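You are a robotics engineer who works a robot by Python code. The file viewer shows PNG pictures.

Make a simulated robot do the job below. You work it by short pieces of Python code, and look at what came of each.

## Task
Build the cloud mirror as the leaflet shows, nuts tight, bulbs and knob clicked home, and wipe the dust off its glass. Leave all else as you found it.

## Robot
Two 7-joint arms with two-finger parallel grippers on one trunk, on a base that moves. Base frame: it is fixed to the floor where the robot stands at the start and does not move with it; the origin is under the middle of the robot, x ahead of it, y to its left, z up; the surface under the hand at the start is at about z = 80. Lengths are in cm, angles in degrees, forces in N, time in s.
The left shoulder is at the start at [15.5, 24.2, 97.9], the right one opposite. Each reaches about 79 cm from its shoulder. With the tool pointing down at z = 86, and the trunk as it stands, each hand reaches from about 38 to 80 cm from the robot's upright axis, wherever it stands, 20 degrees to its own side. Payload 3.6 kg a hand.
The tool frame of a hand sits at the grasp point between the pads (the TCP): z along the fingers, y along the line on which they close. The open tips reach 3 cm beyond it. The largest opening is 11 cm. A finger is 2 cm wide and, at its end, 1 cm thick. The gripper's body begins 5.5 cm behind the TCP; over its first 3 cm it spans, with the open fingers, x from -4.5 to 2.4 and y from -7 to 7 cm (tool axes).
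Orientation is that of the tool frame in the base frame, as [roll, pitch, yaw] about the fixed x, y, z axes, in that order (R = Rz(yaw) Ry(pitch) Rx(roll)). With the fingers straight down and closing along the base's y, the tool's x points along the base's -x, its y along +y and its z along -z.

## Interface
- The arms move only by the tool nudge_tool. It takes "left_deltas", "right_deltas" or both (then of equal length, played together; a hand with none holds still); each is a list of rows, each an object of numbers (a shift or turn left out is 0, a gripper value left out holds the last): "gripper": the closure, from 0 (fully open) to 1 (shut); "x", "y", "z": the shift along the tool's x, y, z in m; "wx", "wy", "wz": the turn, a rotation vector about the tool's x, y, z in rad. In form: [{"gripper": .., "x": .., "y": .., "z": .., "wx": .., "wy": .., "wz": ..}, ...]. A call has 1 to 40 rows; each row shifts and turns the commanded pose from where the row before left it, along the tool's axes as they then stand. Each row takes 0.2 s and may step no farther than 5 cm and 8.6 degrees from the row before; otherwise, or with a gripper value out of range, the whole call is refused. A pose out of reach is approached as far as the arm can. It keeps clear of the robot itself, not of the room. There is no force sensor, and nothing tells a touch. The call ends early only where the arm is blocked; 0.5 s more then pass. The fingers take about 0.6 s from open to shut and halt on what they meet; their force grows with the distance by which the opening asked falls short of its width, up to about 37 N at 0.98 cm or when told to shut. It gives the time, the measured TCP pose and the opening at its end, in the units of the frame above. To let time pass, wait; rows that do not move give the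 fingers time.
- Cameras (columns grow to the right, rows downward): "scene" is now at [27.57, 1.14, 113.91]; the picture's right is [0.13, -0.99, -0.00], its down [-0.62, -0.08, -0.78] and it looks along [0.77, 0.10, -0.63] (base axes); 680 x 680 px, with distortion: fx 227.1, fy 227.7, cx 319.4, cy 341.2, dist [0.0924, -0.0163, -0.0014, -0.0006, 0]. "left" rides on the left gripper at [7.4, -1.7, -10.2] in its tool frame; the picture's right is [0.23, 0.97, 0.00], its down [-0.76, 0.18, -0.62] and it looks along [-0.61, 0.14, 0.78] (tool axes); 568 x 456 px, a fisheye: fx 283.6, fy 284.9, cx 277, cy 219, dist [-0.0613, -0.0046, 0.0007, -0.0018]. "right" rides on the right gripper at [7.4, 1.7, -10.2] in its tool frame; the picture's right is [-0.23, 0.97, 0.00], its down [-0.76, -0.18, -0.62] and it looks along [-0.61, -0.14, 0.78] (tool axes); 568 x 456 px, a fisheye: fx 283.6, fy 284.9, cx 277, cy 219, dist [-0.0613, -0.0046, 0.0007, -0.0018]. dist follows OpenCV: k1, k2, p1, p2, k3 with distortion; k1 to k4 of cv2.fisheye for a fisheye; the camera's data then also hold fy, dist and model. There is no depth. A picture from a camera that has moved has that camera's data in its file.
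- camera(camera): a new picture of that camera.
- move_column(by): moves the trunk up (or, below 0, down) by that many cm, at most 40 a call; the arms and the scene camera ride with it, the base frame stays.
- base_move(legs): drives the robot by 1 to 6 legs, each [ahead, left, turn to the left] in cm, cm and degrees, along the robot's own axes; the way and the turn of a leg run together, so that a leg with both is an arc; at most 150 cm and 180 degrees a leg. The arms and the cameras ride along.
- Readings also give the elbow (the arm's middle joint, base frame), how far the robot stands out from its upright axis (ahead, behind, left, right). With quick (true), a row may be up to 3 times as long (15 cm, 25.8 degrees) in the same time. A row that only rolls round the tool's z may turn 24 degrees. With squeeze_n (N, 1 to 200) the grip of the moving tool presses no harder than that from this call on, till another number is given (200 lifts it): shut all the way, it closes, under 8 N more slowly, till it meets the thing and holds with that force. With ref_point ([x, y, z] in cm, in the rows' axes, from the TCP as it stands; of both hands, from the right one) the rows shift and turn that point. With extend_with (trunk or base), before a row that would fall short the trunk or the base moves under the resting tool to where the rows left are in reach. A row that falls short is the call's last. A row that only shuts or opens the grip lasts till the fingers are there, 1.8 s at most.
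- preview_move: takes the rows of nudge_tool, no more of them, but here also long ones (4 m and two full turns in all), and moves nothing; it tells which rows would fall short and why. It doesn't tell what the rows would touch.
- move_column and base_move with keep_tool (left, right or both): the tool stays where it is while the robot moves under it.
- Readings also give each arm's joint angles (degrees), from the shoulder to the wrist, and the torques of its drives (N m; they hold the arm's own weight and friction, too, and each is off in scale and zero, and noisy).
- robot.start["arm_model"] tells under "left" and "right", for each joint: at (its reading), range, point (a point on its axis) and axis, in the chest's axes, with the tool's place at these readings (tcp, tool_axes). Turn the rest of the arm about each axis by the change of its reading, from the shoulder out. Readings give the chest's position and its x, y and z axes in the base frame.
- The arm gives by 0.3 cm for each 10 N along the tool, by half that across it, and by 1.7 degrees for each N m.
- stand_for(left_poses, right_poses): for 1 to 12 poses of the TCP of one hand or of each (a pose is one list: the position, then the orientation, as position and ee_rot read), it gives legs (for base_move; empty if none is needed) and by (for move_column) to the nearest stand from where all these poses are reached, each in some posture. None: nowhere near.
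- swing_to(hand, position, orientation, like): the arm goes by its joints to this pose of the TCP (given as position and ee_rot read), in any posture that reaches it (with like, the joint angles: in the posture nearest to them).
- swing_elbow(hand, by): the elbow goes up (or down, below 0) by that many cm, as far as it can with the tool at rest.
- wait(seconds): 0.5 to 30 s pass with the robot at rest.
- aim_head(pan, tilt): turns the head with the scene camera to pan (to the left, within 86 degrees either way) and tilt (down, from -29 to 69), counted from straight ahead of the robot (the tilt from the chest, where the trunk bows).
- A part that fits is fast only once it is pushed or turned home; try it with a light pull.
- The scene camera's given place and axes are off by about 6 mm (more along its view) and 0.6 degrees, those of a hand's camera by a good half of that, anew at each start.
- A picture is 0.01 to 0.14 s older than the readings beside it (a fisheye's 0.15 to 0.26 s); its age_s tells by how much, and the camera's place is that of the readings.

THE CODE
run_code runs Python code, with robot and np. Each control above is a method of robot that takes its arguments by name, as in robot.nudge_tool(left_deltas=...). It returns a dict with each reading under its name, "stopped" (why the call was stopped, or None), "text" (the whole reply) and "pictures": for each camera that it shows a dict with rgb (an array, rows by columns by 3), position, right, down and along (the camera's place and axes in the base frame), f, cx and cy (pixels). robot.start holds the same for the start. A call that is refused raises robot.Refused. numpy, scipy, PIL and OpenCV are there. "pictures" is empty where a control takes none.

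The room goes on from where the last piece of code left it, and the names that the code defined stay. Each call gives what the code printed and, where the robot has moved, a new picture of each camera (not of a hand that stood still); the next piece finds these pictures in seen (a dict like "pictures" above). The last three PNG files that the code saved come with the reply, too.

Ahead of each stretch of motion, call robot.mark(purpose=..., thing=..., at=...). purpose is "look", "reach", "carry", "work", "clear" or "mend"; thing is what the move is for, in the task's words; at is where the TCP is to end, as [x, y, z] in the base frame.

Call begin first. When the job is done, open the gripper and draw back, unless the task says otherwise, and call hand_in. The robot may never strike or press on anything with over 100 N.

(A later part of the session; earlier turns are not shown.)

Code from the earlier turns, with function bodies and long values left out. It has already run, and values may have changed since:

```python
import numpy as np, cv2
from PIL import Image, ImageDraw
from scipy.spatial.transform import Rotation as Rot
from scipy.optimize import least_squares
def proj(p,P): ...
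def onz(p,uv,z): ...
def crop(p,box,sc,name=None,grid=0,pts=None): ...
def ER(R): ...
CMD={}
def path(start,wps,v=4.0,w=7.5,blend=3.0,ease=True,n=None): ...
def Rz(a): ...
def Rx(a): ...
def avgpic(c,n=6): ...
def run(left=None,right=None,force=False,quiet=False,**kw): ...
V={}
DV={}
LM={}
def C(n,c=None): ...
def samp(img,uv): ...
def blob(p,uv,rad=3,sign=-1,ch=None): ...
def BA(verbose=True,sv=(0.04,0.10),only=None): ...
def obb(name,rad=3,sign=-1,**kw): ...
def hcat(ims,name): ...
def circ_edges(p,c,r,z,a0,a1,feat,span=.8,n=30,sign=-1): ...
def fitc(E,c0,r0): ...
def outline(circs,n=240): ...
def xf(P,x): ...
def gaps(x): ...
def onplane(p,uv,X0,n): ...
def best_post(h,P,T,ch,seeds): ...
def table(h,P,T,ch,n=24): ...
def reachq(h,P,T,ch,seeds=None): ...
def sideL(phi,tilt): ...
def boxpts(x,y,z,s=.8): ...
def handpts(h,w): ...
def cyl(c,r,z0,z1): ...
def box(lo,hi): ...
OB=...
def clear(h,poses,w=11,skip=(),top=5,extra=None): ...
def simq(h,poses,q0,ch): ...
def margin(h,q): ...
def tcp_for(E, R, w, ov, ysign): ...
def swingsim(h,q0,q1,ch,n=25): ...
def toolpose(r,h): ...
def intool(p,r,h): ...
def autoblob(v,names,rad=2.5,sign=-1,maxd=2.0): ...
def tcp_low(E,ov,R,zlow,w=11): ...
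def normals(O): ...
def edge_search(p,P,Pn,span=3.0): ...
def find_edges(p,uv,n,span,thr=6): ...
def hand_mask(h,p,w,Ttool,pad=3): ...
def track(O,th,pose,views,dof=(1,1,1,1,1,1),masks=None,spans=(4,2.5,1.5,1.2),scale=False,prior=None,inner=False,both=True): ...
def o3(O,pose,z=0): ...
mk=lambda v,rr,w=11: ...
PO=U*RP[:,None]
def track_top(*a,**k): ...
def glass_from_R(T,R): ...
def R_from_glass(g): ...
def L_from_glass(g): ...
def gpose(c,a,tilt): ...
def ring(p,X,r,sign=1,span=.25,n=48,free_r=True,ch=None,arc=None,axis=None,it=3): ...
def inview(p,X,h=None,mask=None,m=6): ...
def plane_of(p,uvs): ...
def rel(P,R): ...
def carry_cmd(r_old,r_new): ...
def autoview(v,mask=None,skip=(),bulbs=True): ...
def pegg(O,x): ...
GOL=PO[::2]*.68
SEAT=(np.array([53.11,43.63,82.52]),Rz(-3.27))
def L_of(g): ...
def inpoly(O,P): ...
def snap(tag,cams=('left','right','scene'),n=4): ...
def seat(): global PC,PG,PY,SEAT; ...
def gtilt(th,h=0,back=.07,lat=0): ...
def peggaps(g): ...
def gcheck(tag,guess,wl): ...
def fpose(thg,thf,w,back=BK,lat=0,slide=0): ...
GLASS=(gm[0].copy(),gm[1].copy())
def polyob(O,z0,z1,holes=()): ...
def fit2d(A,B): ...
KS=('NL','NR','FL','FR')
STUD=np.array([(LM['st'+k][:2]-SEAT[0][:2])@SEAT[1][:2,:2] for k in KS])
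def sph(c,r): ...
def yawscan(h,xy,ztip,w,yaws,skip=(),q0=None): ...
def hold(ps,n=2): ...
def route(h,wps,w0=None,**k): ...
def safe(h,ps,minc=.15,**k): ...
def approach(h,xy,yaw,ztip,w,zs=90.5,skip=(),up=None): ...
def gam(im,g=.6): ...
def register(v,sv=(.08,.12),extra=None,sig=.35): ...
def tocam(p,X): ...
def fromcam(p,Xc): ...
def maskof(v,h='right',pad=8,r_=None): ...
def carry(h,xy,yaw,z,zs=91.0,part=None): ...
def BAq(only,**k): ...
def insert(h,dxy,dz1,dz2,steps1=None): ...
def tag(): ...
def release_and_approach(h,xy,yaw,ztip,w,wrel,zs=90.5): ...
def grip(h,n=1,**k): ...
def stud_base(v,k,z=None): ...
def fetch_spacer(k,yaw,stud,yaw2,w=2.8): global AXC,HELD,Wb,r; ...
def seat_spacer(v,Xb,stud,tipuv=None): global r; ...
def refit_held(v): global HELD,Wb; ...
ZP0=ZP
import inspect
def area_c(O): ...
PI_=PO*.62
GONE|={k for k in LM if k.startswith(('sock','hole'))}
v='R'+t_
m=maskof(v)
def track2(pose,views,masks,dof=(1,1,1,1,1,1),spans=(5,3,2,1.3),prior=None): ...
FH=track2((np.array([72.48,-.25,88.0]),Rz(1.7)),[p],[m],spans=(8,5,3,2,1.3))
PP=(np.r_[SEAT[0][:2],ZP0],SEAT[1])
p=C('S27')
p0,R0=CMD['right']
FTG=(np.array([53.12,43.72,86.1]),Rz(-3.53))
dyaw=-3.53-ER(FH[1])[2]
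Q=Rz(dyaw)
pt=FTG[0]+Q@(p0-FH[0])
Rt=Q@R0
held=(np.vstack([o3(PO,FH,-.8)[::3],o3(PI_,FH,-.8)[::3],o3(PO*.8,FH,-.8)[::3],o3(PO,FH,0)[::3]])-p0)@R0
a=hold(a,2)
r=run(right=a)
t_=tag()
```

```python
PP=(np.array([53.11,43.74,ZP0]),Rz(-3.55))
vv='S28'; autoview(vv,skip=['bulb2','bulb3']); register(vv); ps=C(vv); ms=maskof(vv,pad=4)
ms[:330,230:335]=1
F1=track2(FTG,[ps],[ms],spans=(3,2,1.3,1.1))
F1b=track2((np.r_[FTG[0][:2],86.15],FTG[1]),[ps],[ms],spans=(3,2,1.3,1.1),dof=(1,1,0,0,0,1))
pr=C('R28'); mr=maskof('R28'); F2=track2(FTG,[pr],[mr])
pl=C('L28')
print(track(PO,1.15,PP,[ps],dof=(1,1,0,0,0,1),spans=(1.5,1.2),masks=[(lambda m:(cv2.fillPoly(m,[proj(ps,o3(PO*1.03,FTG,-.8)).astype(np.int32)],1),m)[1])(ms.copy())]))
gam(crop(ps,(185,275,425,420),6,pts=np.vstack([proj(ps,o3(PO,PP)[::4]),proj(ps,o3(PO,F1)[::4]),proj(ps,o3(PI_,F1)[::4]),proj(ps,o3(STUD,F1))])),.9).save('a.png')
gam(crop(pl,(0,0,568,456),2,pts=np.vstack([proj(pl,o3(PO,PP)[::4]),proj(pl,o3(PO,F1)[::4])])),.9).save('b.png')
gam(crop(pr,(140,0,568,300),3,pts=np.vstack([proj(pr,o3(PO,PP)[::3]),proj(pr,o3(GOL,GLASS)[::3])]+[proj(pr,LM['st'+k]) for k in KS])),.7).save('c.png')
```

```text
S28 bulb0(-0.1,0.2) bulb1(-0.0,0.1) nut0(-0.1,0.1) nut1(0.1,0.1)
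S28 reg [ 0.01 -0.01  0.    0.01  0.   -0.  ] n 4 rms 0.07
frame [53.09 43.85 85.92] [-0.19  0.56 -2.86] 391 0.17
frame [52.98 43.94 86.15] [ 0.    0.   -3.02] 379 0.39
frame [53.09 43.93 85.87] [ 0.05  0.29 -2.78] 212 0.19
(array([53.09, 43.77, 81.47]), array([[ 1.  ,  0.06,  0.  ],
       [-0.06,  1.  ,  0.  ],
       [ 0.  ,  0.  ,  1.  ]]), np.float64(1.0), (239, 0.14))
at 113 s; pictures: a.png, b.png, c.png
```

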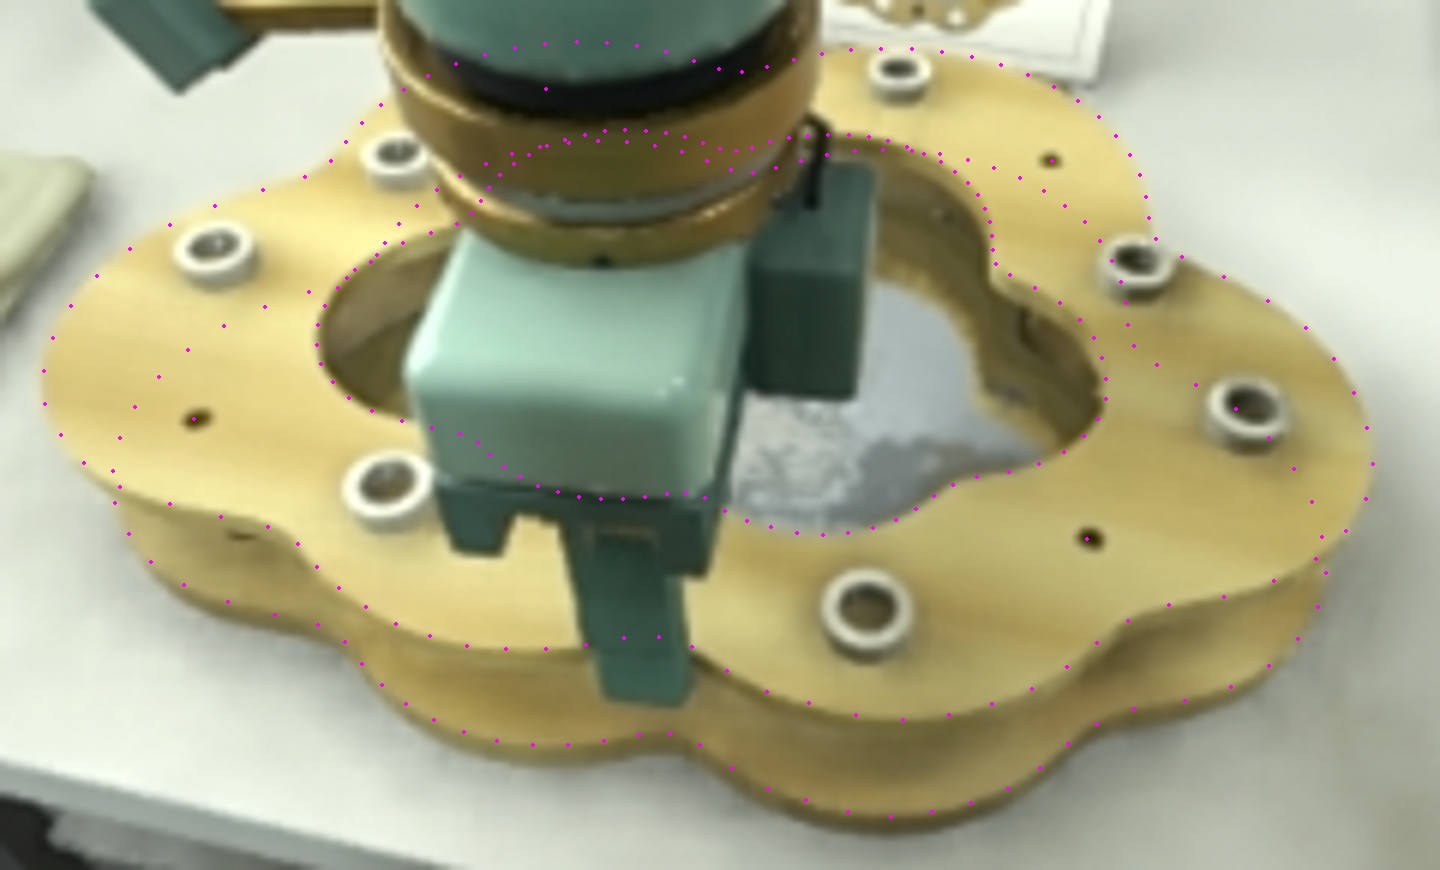

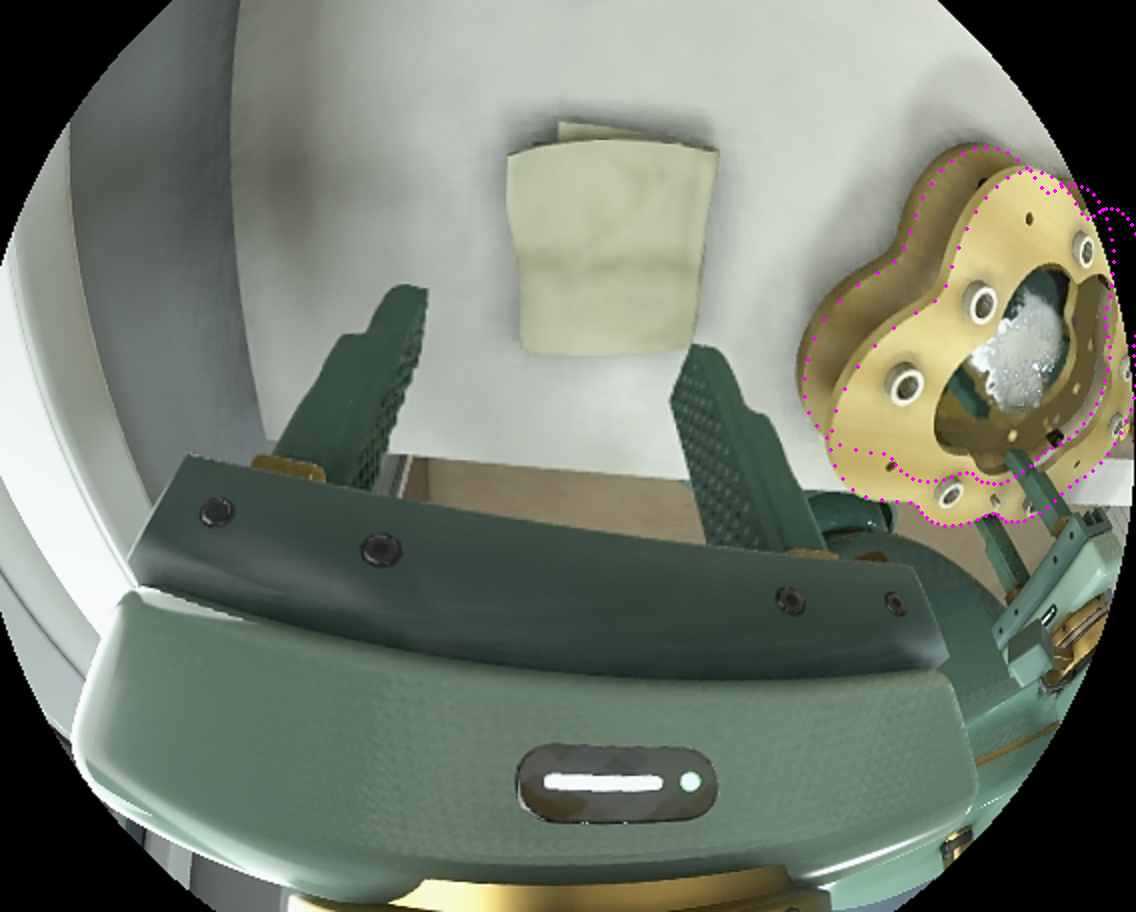

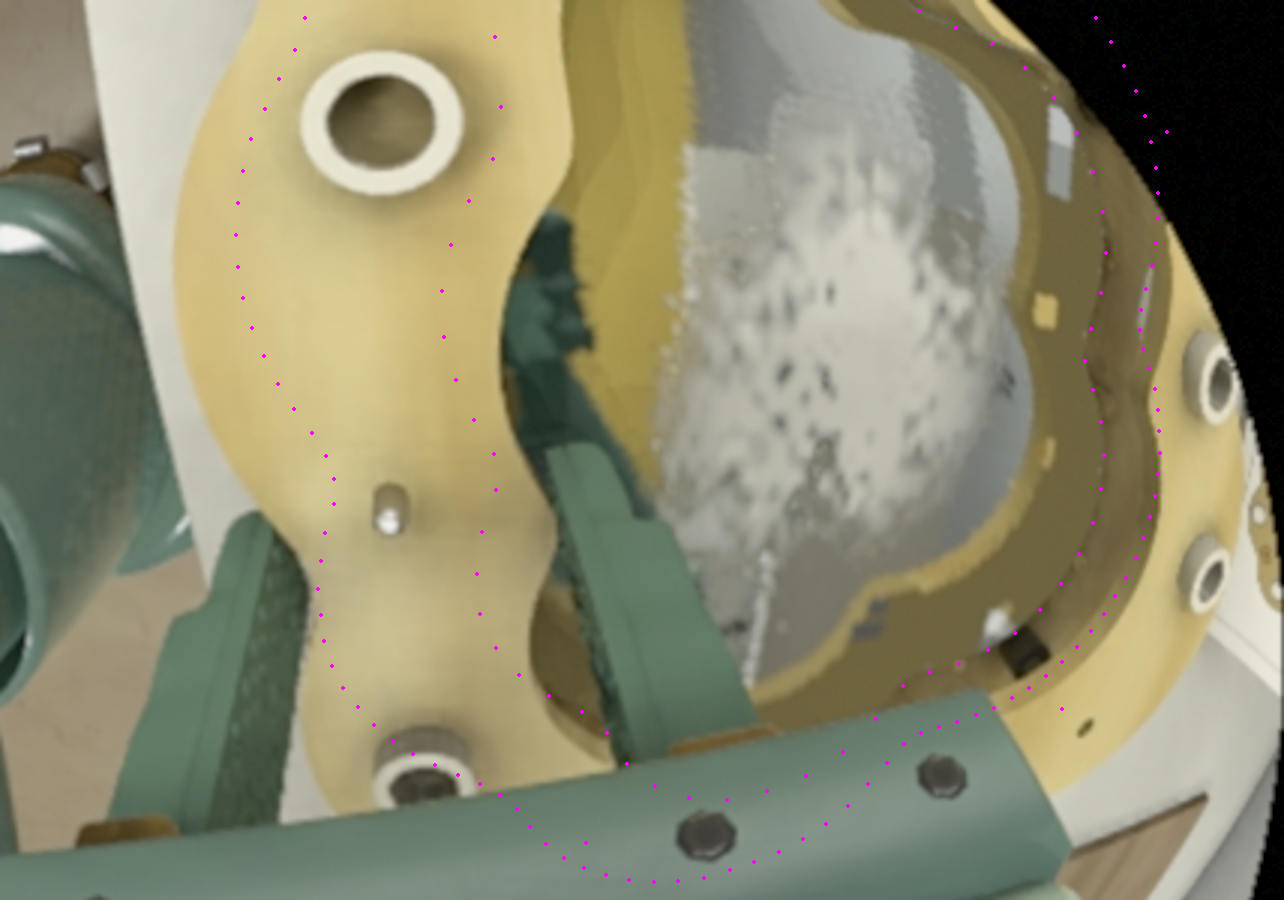

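```python
def fmask(p,F,base=None,s=1.03):
    m=np.zeros(p['rgb'].shape[:2],np.uint8) if base is None else base.copy()
    for z in(0,-.8): cv2.fillPoly(m,[proj(p,o3(PO*s,F,z)).astype(np.int32)],1)
    return m
def tie(v,O,th,pose,mask,dof=(1,1,0,0,0,1),spans=(3,2,1.3),prior=None):
    """move view v so that the outline falls on its known pose"""
    p=C(v); t,R,sc,q=track(O,th,pose,[p],dof=dof,masks=[mask],spans=spans,prior=prior); print(v,'sees it at',t,ER(R),q)
    Q=pose[1]@R.T; q=dict(p); q['position']=pose[0]+Q@(np.array(p['position'])-t)
    for k in('right','down','along'): q[k]=Q@np.array(p[k])
    return q
ml=np.maximum(maskof('L28','left',4),maskof('L28','right',4))
pl2=tie('L28',PO,1.15,PP,fmask(pl,F1,ml))
F3=track2(F1,[pl2],[ml],spans=(3,2,1.3,1.1))
F4=track2(F1,[pl2,ps],[ml,ms],spans=(2,1.3,1.1))
HT={}
for k,h in zip(KS,o3(STUD,F4)):
    out=[]
    for p,m in((ps,ms),(pl2,ml),(pr,mr)):
        if inview(p,h,mask=m,m=4):
            u=blob(p,proj(p,h)[0],3); out.append(onz(p,[u],h[2])[0][:2]-LM['st'+k][:2])
        else: out.append(None)
    print(k,h[2].round(2),h[:2]-LM['st'+k][:2],out)
print(STUD@Rz(-3.25)[:2,:2].T+SEAT[0][:2]-np.array([LM['st'+k][:2] for k in KS]))
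```

```text
L28 sees it at [53.15 43.86 81.47] [ 0.    0.   -3.37] (156, 0.17)
frame [53.17 43.93 86.02] [ 0.15  0.25 -2.59] 594 0.16
frame [53.11 43.85 85.94] [ 0.11  0.43 -2.73] 989 0.18
NL 86.02 [-0.13  0.1 ] [array([-0.19, -0.  ]), array([-0.15, -0.01]), None]
NR 85.97 [0.06 0.09] [array([0.1 , 0.02]), array([ 0.15, -0.  ]), None]
FL 85.9 [-0.17  0.13] [None, array([-0.26,  0.32]), None]
FR 85.86 [0.04 0.23] [array([-0.01,  0.24]), None, None]
[[ 0.    0.  ]
 [-0.01 -0.01]
 [-0.07 -0.12]
 [-0.01 -0.01]]
at 113 s; pictures: none, as the robot has not moved
```

```python
def rigid(h,c,rv,d):
    p0,R0=CMD[h]; Q=Rot.from_rotvec(np.radians(rv)).as_matrix(); c=np.array(c,float)
    return c+Q@(p0-c)+d,Q@R0
def meas_frame(F0):
    global ps,pl2,pr,ms,ml,mr
    t_=tag(); snap(t_); print(t_)
    vv='S'+t_; autoview(vv,skip=['bulb2','bulb3']); ms=maskof(vv,pad=4); ms[:330,230:335]=1
    ml=np.maximum(maskof('L'+t_,'left',4),maskof('L'+t_,'right',4)); mr=maskof('R'+t_)
    ps=tie(vv,PO,1.15,PP,fmask(C(vv),F0,ms),spans=(1.5,1.2)); pl2=tie('L'+t_,PO,1.15,PP,fmask(C('L'+t_),F0,ml)); pr=C('R'+t_)
    track2(F0,[pr],[mr],spans=(3,2,1.3))
    F=track2(F0,[pl2,ps],[ml,ms],spans=(3,2,1.3,1.1))
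    for k,h in zip(KS,o3(STUD,F)):
        out=[]
        for p,m in((ps,ms),(pl2,ml)):
            if inview(p,h,mask=m,m=4):
                u=blob(p,proj(p,h)[0],3); out.append(onz(p,[u],h[2])[0][:2]-LM['st'+k][:2])
            else: out.append(None)
        print(k,h[2].round(2),h[:2]-LM['st'+k][:2],out)
    return F
p1,R1=rigid('right',(54.2,44,85.5),(-.1,-.4,-.8),np.array([.07,-.13,-.35])); print(p1-CMD['right'][0])
r=run(right=hold([(p1,R1)],2))
F5=meas_frame((np.array([53.11,43.73,85.6]),Rz(-3.5)))
```

```text
[ 0.04  0.02 -0.42]
t 113.2 stopped None
right [43.94, 43.25, 87.58] [179.6, 0.5, 92.3] w 4.51 q [115.3, 13.3, -77.3, 109.1, -128.6, 128.1, -23.3] cmd-meas [-0.05 -0.19 -0.14] [ 0.4  0.  -0. ]
29
S29 bulb0(-0.1,0.2) bulb1(-0.0,0.1) nut0(-0.1,0.1) nut1(0.0,0.1)
S29 sees it at [53.08 43.76 81.47] [ 0.    0.   -3.59] (238, 0.15)
L29 sees it at [53.19 43.86 81.47] [ 0.    0.   -3.36] (154, 0.17)
frame [53.23 43.71 85.48] [-0.27 -0.18 -3.86] 213 0.19
frame [53.21 43.67 85.67] [-0.23 -0.18 -3.74] 952 0.18
NL 85.6 [0.19 0.03] [array([ 0.14, -0.13]), array([ 0.18, -0.03])]
NR 85.7 [-0.02  0.02] [array([-0.01, -0.05]), array([0., 0.])]
FL 85.66 [ 0.07 -0.22] [None, array([-0.05, -0.09])]
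FR 85.73 [-0.02 -0.11] [array([-0.11, -0.06]), None]
at 113 s; pictures: scene, right
```

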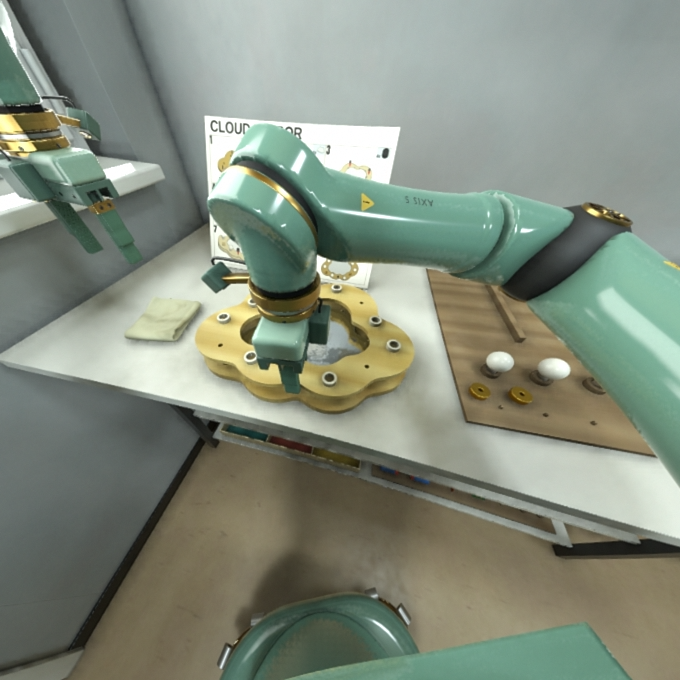

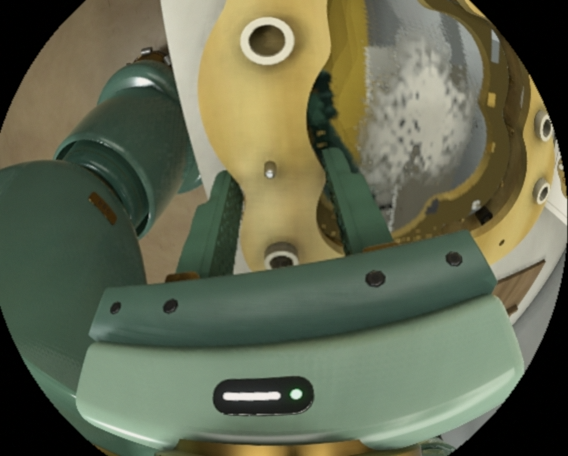

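```python
p1,R1=rigid('right',(54.2,44,85.3),(.1,0,.35),np.array([-.04,.06,0]))
r=run(right=hold([(p1+[0,0,-.15],R1),(p1+[0,0,-.4],R1),(p1+[0,0,-.65],R1),(p1+[0,0,-.85],R1)],2)); print(r['right_joint torques'])
F6=meas_frame((np.array([53.11,43.73,84.85]),Rz(-3.5)))
gam(crop(ps,(185,275,425,420),6),.9).save('a.png')
```

```text
t 114.6 stopped None
right [43.88, 43.2, 86.66] [179.9, 0.1, 92.7] w 4.51 q [113.6, 13.5, -76.7, 109.8, -130.2, 128.5, -23.7] cmd-meas [-0.03 -0.15 -0.07] [ 0.1 -0.3 -0.1]
[14.05, 0.71, 8.2, -0.08, -0.16, -0.27, -0.09]
30
S30 bulb0(0.0,0.1) bulb1(0.1,0.1) nut0(0.1,0.1) nut1(0.3,0.2)
S30 sees it at [53.06 43.77 81.47] [ 0.    0.   -3.52] (213, 0.13)
L30 sees it at [53.13 43.8  81.47] [ 0.    0.   -3.46] (125, 0.18)
frame [53.1  43.85 84.56] [-0.21  0.1  -3.48] 226 0.18
frame [53.17 43.72 84.75] [-0.16  0.19 -3.51] 995 0.19
NL 84.74 [0.1  0.06] [None, array([ 0.11, -0.27])]
NR 84.8 [-0.02  0.05] [array([ 0.1 , -0.03]), array([ 0.17, -0.07])]
FL 84.69 [-0.   -0.13] [None, array([0.23, 0.02])]
FR 84.74 [-0.02 -0.02] [array([-0.03,  0.05]), None]
at 115 s; pictures: scene, right, a.png
```

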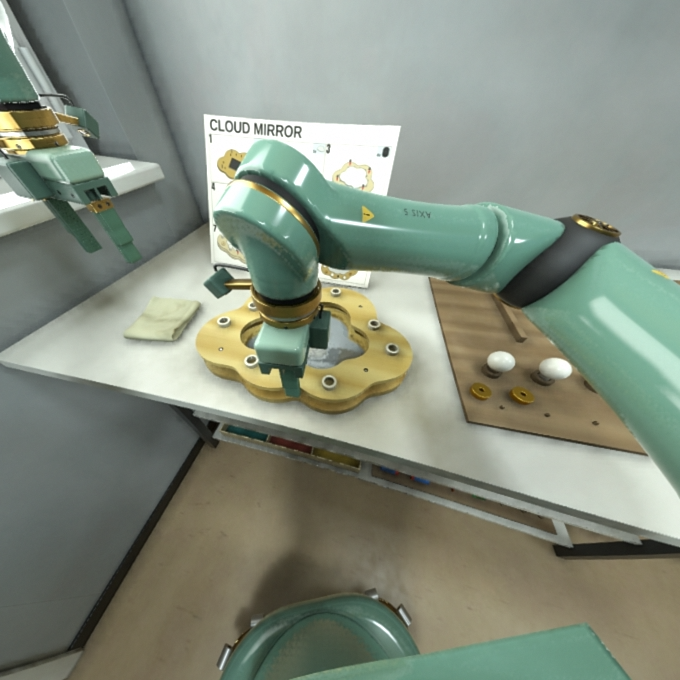

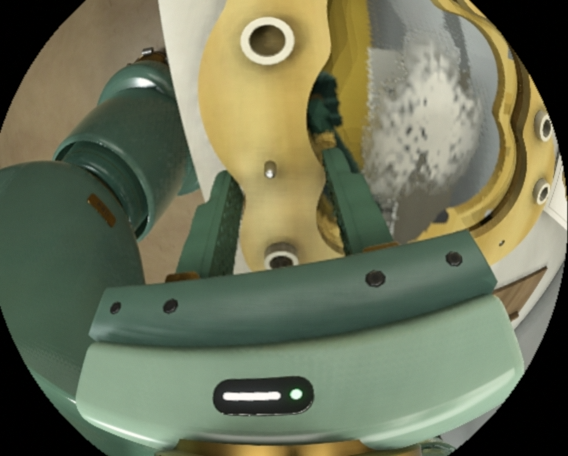

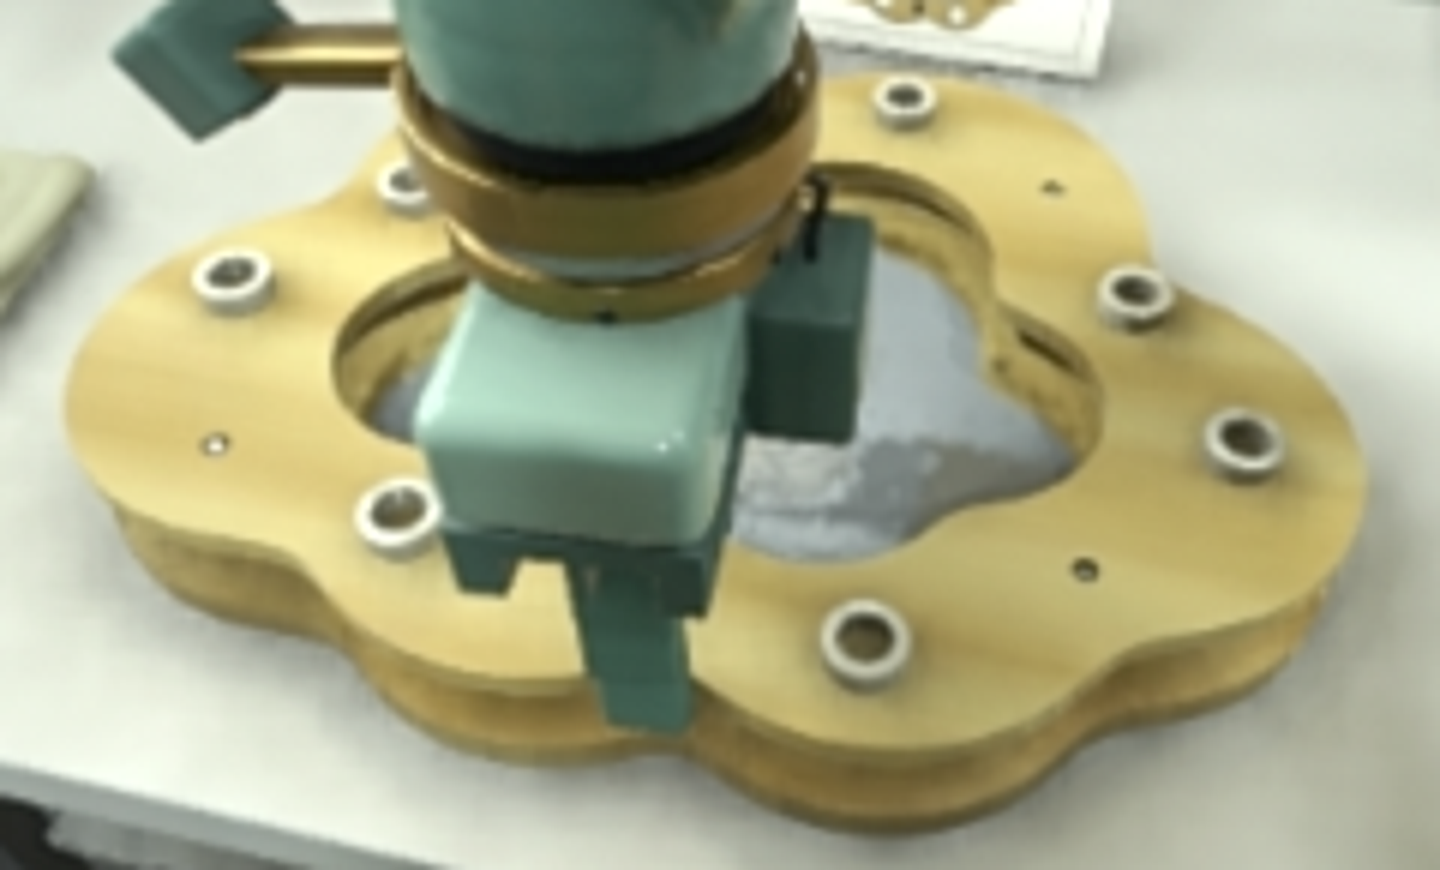

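```python
p1,R1=CMD['right']
r=run(right=hold([(p1+[0,0,-z],R1) for z in(.35,.75,1.0,1.1)],2)); print(r['right_joint torques'])
F7=meas_frame((np.array([53.11,43.73,83.65]),Rz(-3.5)))
gam(crop(ps,(185,275,425,420),6),.9).save('a.png')
```

```text
t 115.8 stopped None
right [43.92, 43.23, 85.91] [179.5, 0.1, 92.6] w 4.51 q [112.9, 13.5, -77.4, 110.2, -130.9, 127.7, -23.1] cmd-meas [-0.07 -0.18 -0.42] [0.1 0.1 0. ]
[11.88, 1.13, 6.02, -0.29, -0.24, -0.41, -0.05]
31
S31 bulb0(-0.2,0.1) bulb1(-0.3,0.2) nut0(-0.1,0.1) nut1(0.1,0.2)
S31 sees it at [53.05 43.77 81.47] [ 0.   0.  -3.5] (184, 0.16)
L31 sees it at [53.16 43.86 81.47] [ 0.    0.   -3.43] (144, 0.22)
frame [53.23 43.8  83.92] [-2.31 -0.29 -3.68] 258 0.27
frame [53.19 43.74 84.05] [-2.07 -0.23 -3.42] 981 0.19
NL 83.58 [0.09 0.06] [None, array([ 0.13, -0.28])]
NR 84.42 [0.01 0.06] [array([-0.01, -0.12]), array([ 0.13, -0.04])]
FL 83.77 [-0.  -0.1] [None, array([0.21, 0.01])]
FR 84.39 [0.01 0.02] [array([ 0.04, -0.19]), None]
at 116 s; pictures: scene, right, a.png
```

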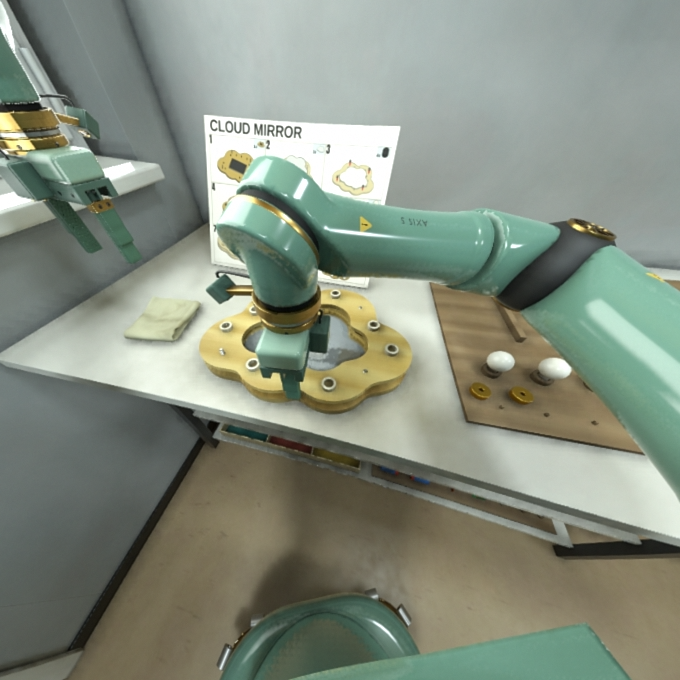

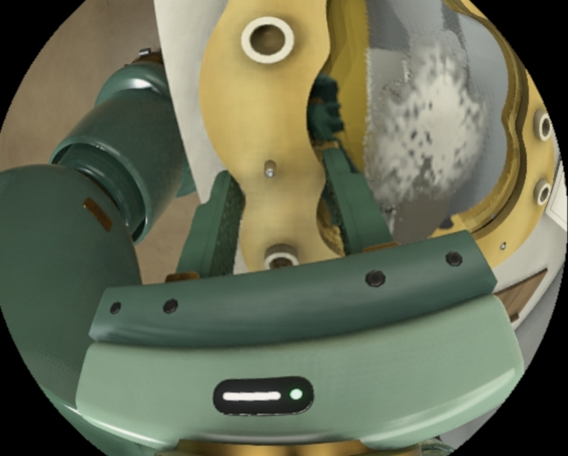

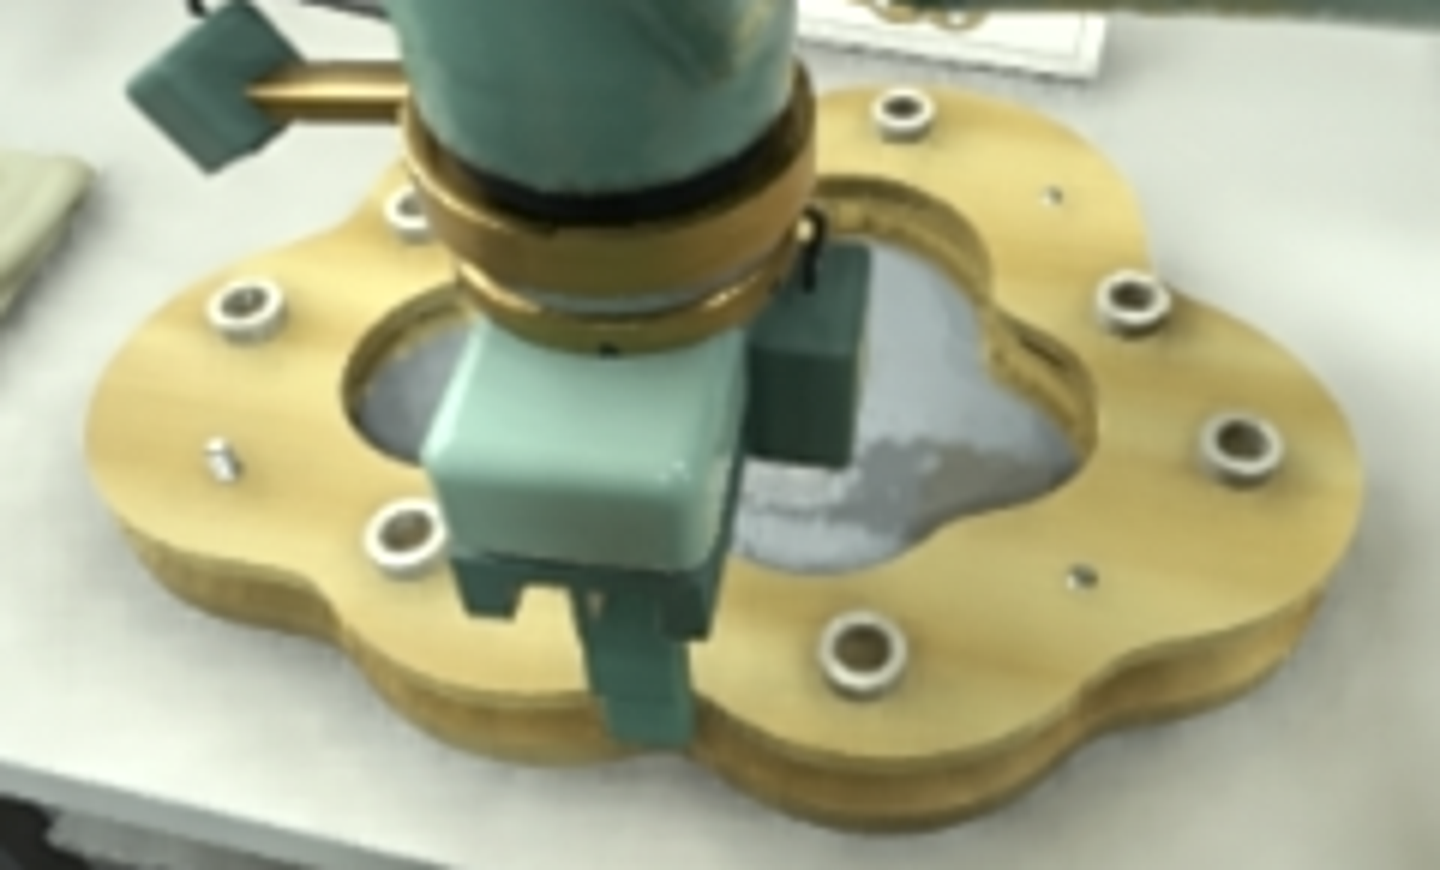

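```python
ps=C('S31'); pr=C('R31'); pl=C('L31')
P={c:avgpic(c,12) for c in('scene','left','right')}
ims=[]
for c,p in(('scene',ps),('left',pl),('right',pr)):
    row=[]
    for k,h in zip(KS,o3(STUD,F7)):
        if inview(p,h,m=3):
            u=proj(p,h)[0].round().astype(int); im=gam(crop(P[c],(u[0]-10,u[1]-10,u[0]+10,u[1]+10),16),.9); ImageDraw.Draw(im).text((4,4),c+k,fill=(255,0,0)); row.append(im)
    ims.append(hcat(row,'a.png'))
    if c=='scene': hcat(row,'b.png')
    if c=='left': hcat(row,'c.png')
```

```text
at 116 s; pictures: b.png, c.png, a.png
```

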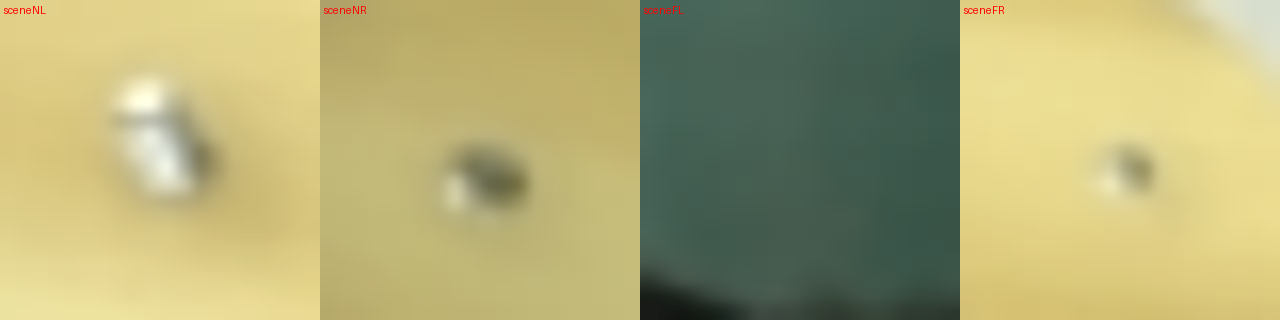

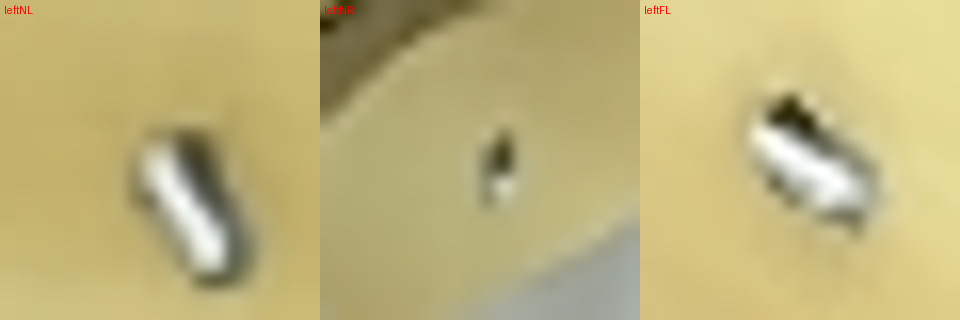

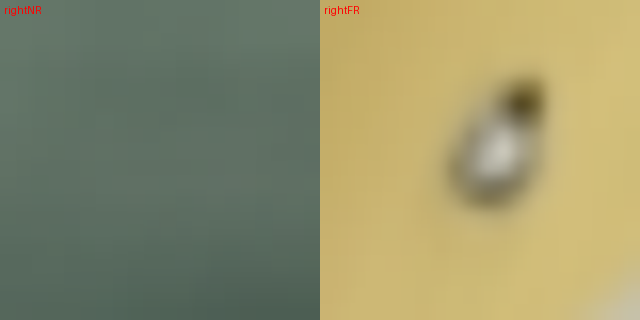

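```python
robot.mark(purpose='work',thing='frame',at=[43.9,43.2,85.6])
p1,R1=rigid('right',(54,46,84),(0,0,-.5),np.array([-.03,0,0]))
p0,R0=CMD['right']
r=run(right=hold([(p0+[0,0,.3],R0),(p1+[0,0,.3],R1),(p1+[0,0,.15],R1),(p1,R1)],2)); print(r['right_joint torques'])
F7=meas_frame((np.array([53.15,43.73,83.85]),Rz(-3.5)@Rx(-1)))
gam(crop(ps,(185,275,425,420),6),.9).save('a.png')
```

```text
t 117.1 stopped None
right [43.92, 43.3, 85.61] [179.5, -0.1, 92.3] w 4.51 q [112.4, 13.5, -77.5, 110.4, -131.2, 127.4, -22.5] cmd-meas [-0.12 -0.16 -0.12] [-0.1  0.1 -0.2]
[14.24, 0.57, 8.07, -0.5, -0.18, -0.21, 0.0]
32
S32 bulb0(-0.1,0.2) bulb1(-0.2,0.0) nut0(0.1,0.1) nut1(0.2,0.2)
S32 sees it at [53.06 43.75 81.47] [ 0.    0.   -3.52] (166, 0.18)
L32 sees it at [53.15 43.86 81.47] [ 0.   0.  -3.5] (142, 0.21)
frame [53.19 43.93 83.52] [-0.71  0.12 -3.8 ] 241 0.22
frame [53.18 43.74 83.64] [-0.49  0.13 -3.62] 985 0.19
NL 83.55 [0.13 0.1 ] [None, array([ 0.16, -0.28])]
NR 83.75 [-0.04  0.08] [array([-0.18, -0.1 ]), array([-0.13, -0.66])]
FL 83.55 [ 0.02 -0.12] [None, array([0.23, 0.03])]
FR 83.7 [-0.03 -0.01] [array([ 0.34, -0.27]), None]
at 117 s; pictures: scene, right, a.png
```

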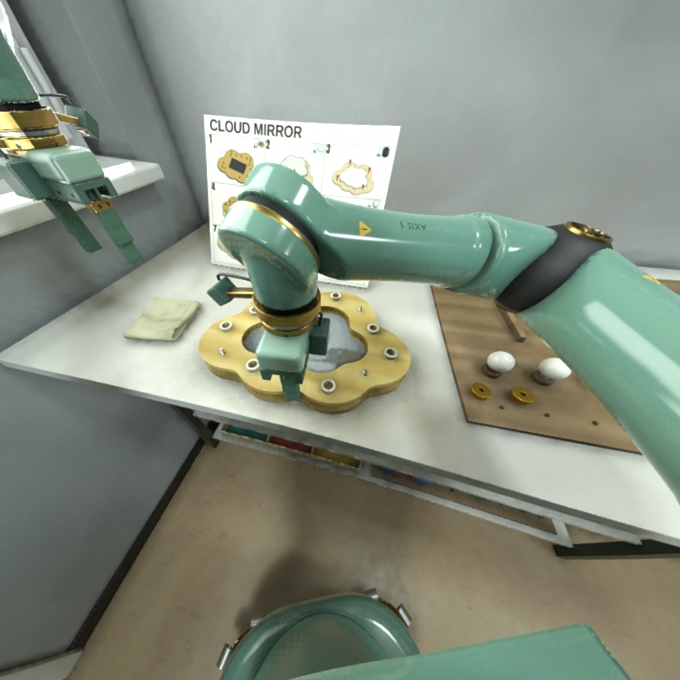

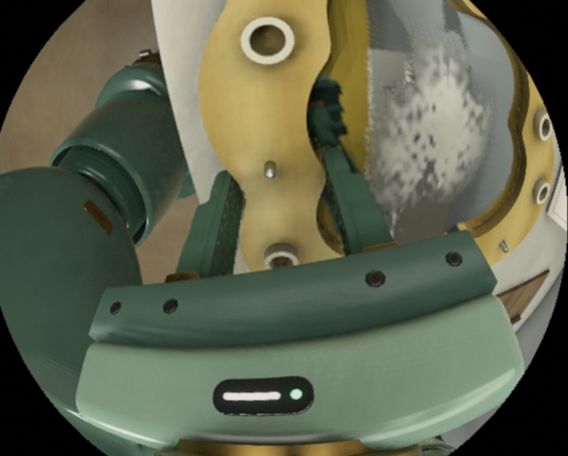

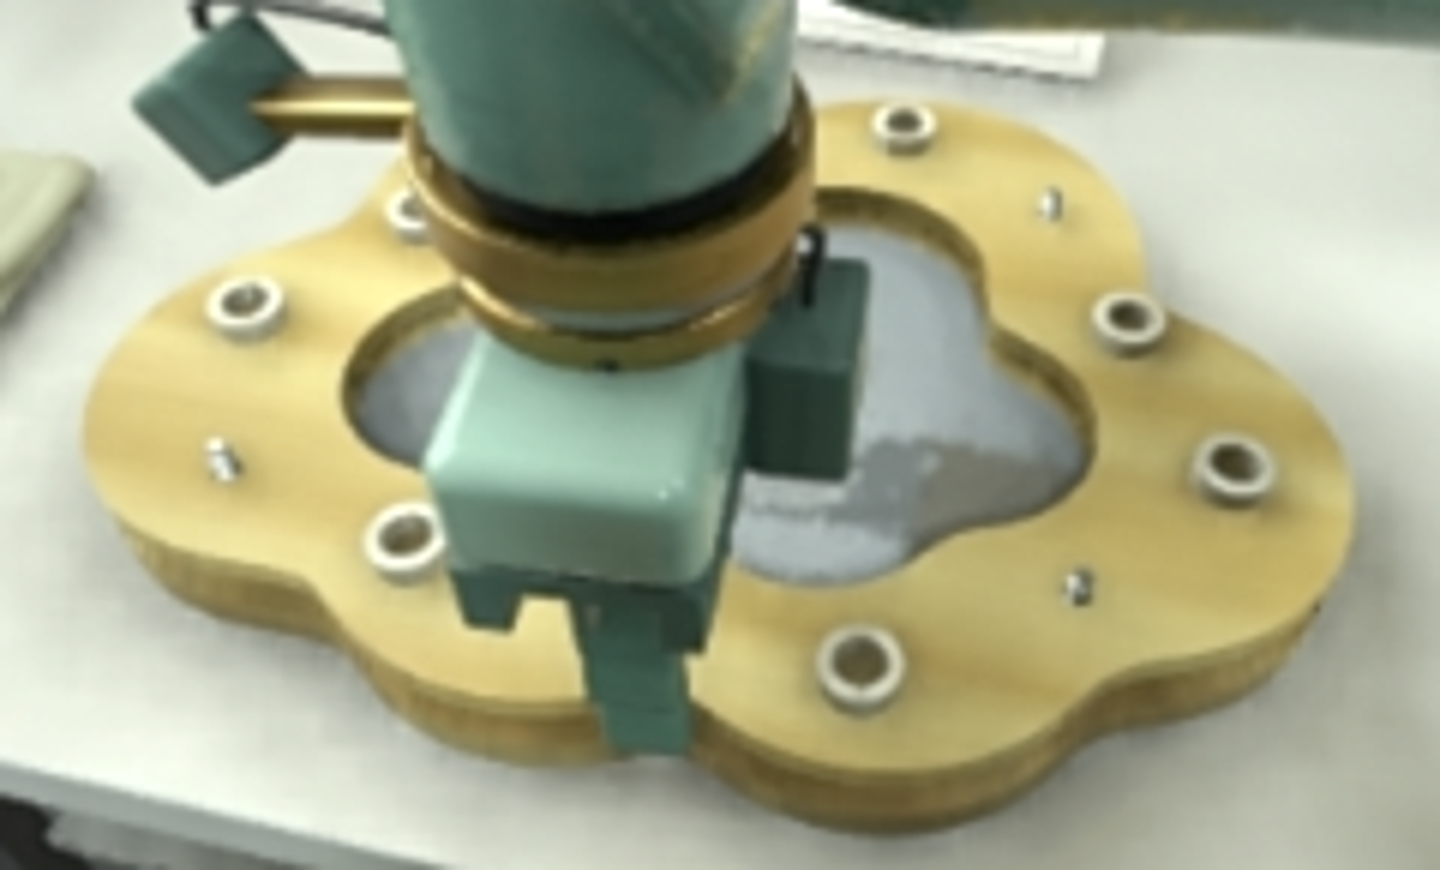

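```python
gam(crop(V['L1'],(60,20,500,440),3),1.0).save('a.png')
ims=[]
for vv,k in(('R19','nut2'),('R16','nut2'),('R23','nut3'),('R21','nut3'),('R2','nut3'),('R3','nut3'),('R6','nut3'),('R5','nut3')):
    p=C(vv); X=LM[k]-[0,0,.6]
    if inview(p,X):
        u=proj(p,X)[0].round().astype(int); s=int(p['f']/np.linalg.norm(X-p['position'])*2.2); im=gam(crop(p,(u[0]-s,u[1]-s,u[0]+s,u[1]+s),340/(2*s)),.8); ImageDraw.Draw(im).text((4,4),vv+k,fill=(255,0,0)); ims.append(im)
hcat(ims[:4],'b.png')
if ims[4:]: hcat(ims[4:],'c.png')
```

```text
at 117 s; pictures: a.png, b.png, c.png
```

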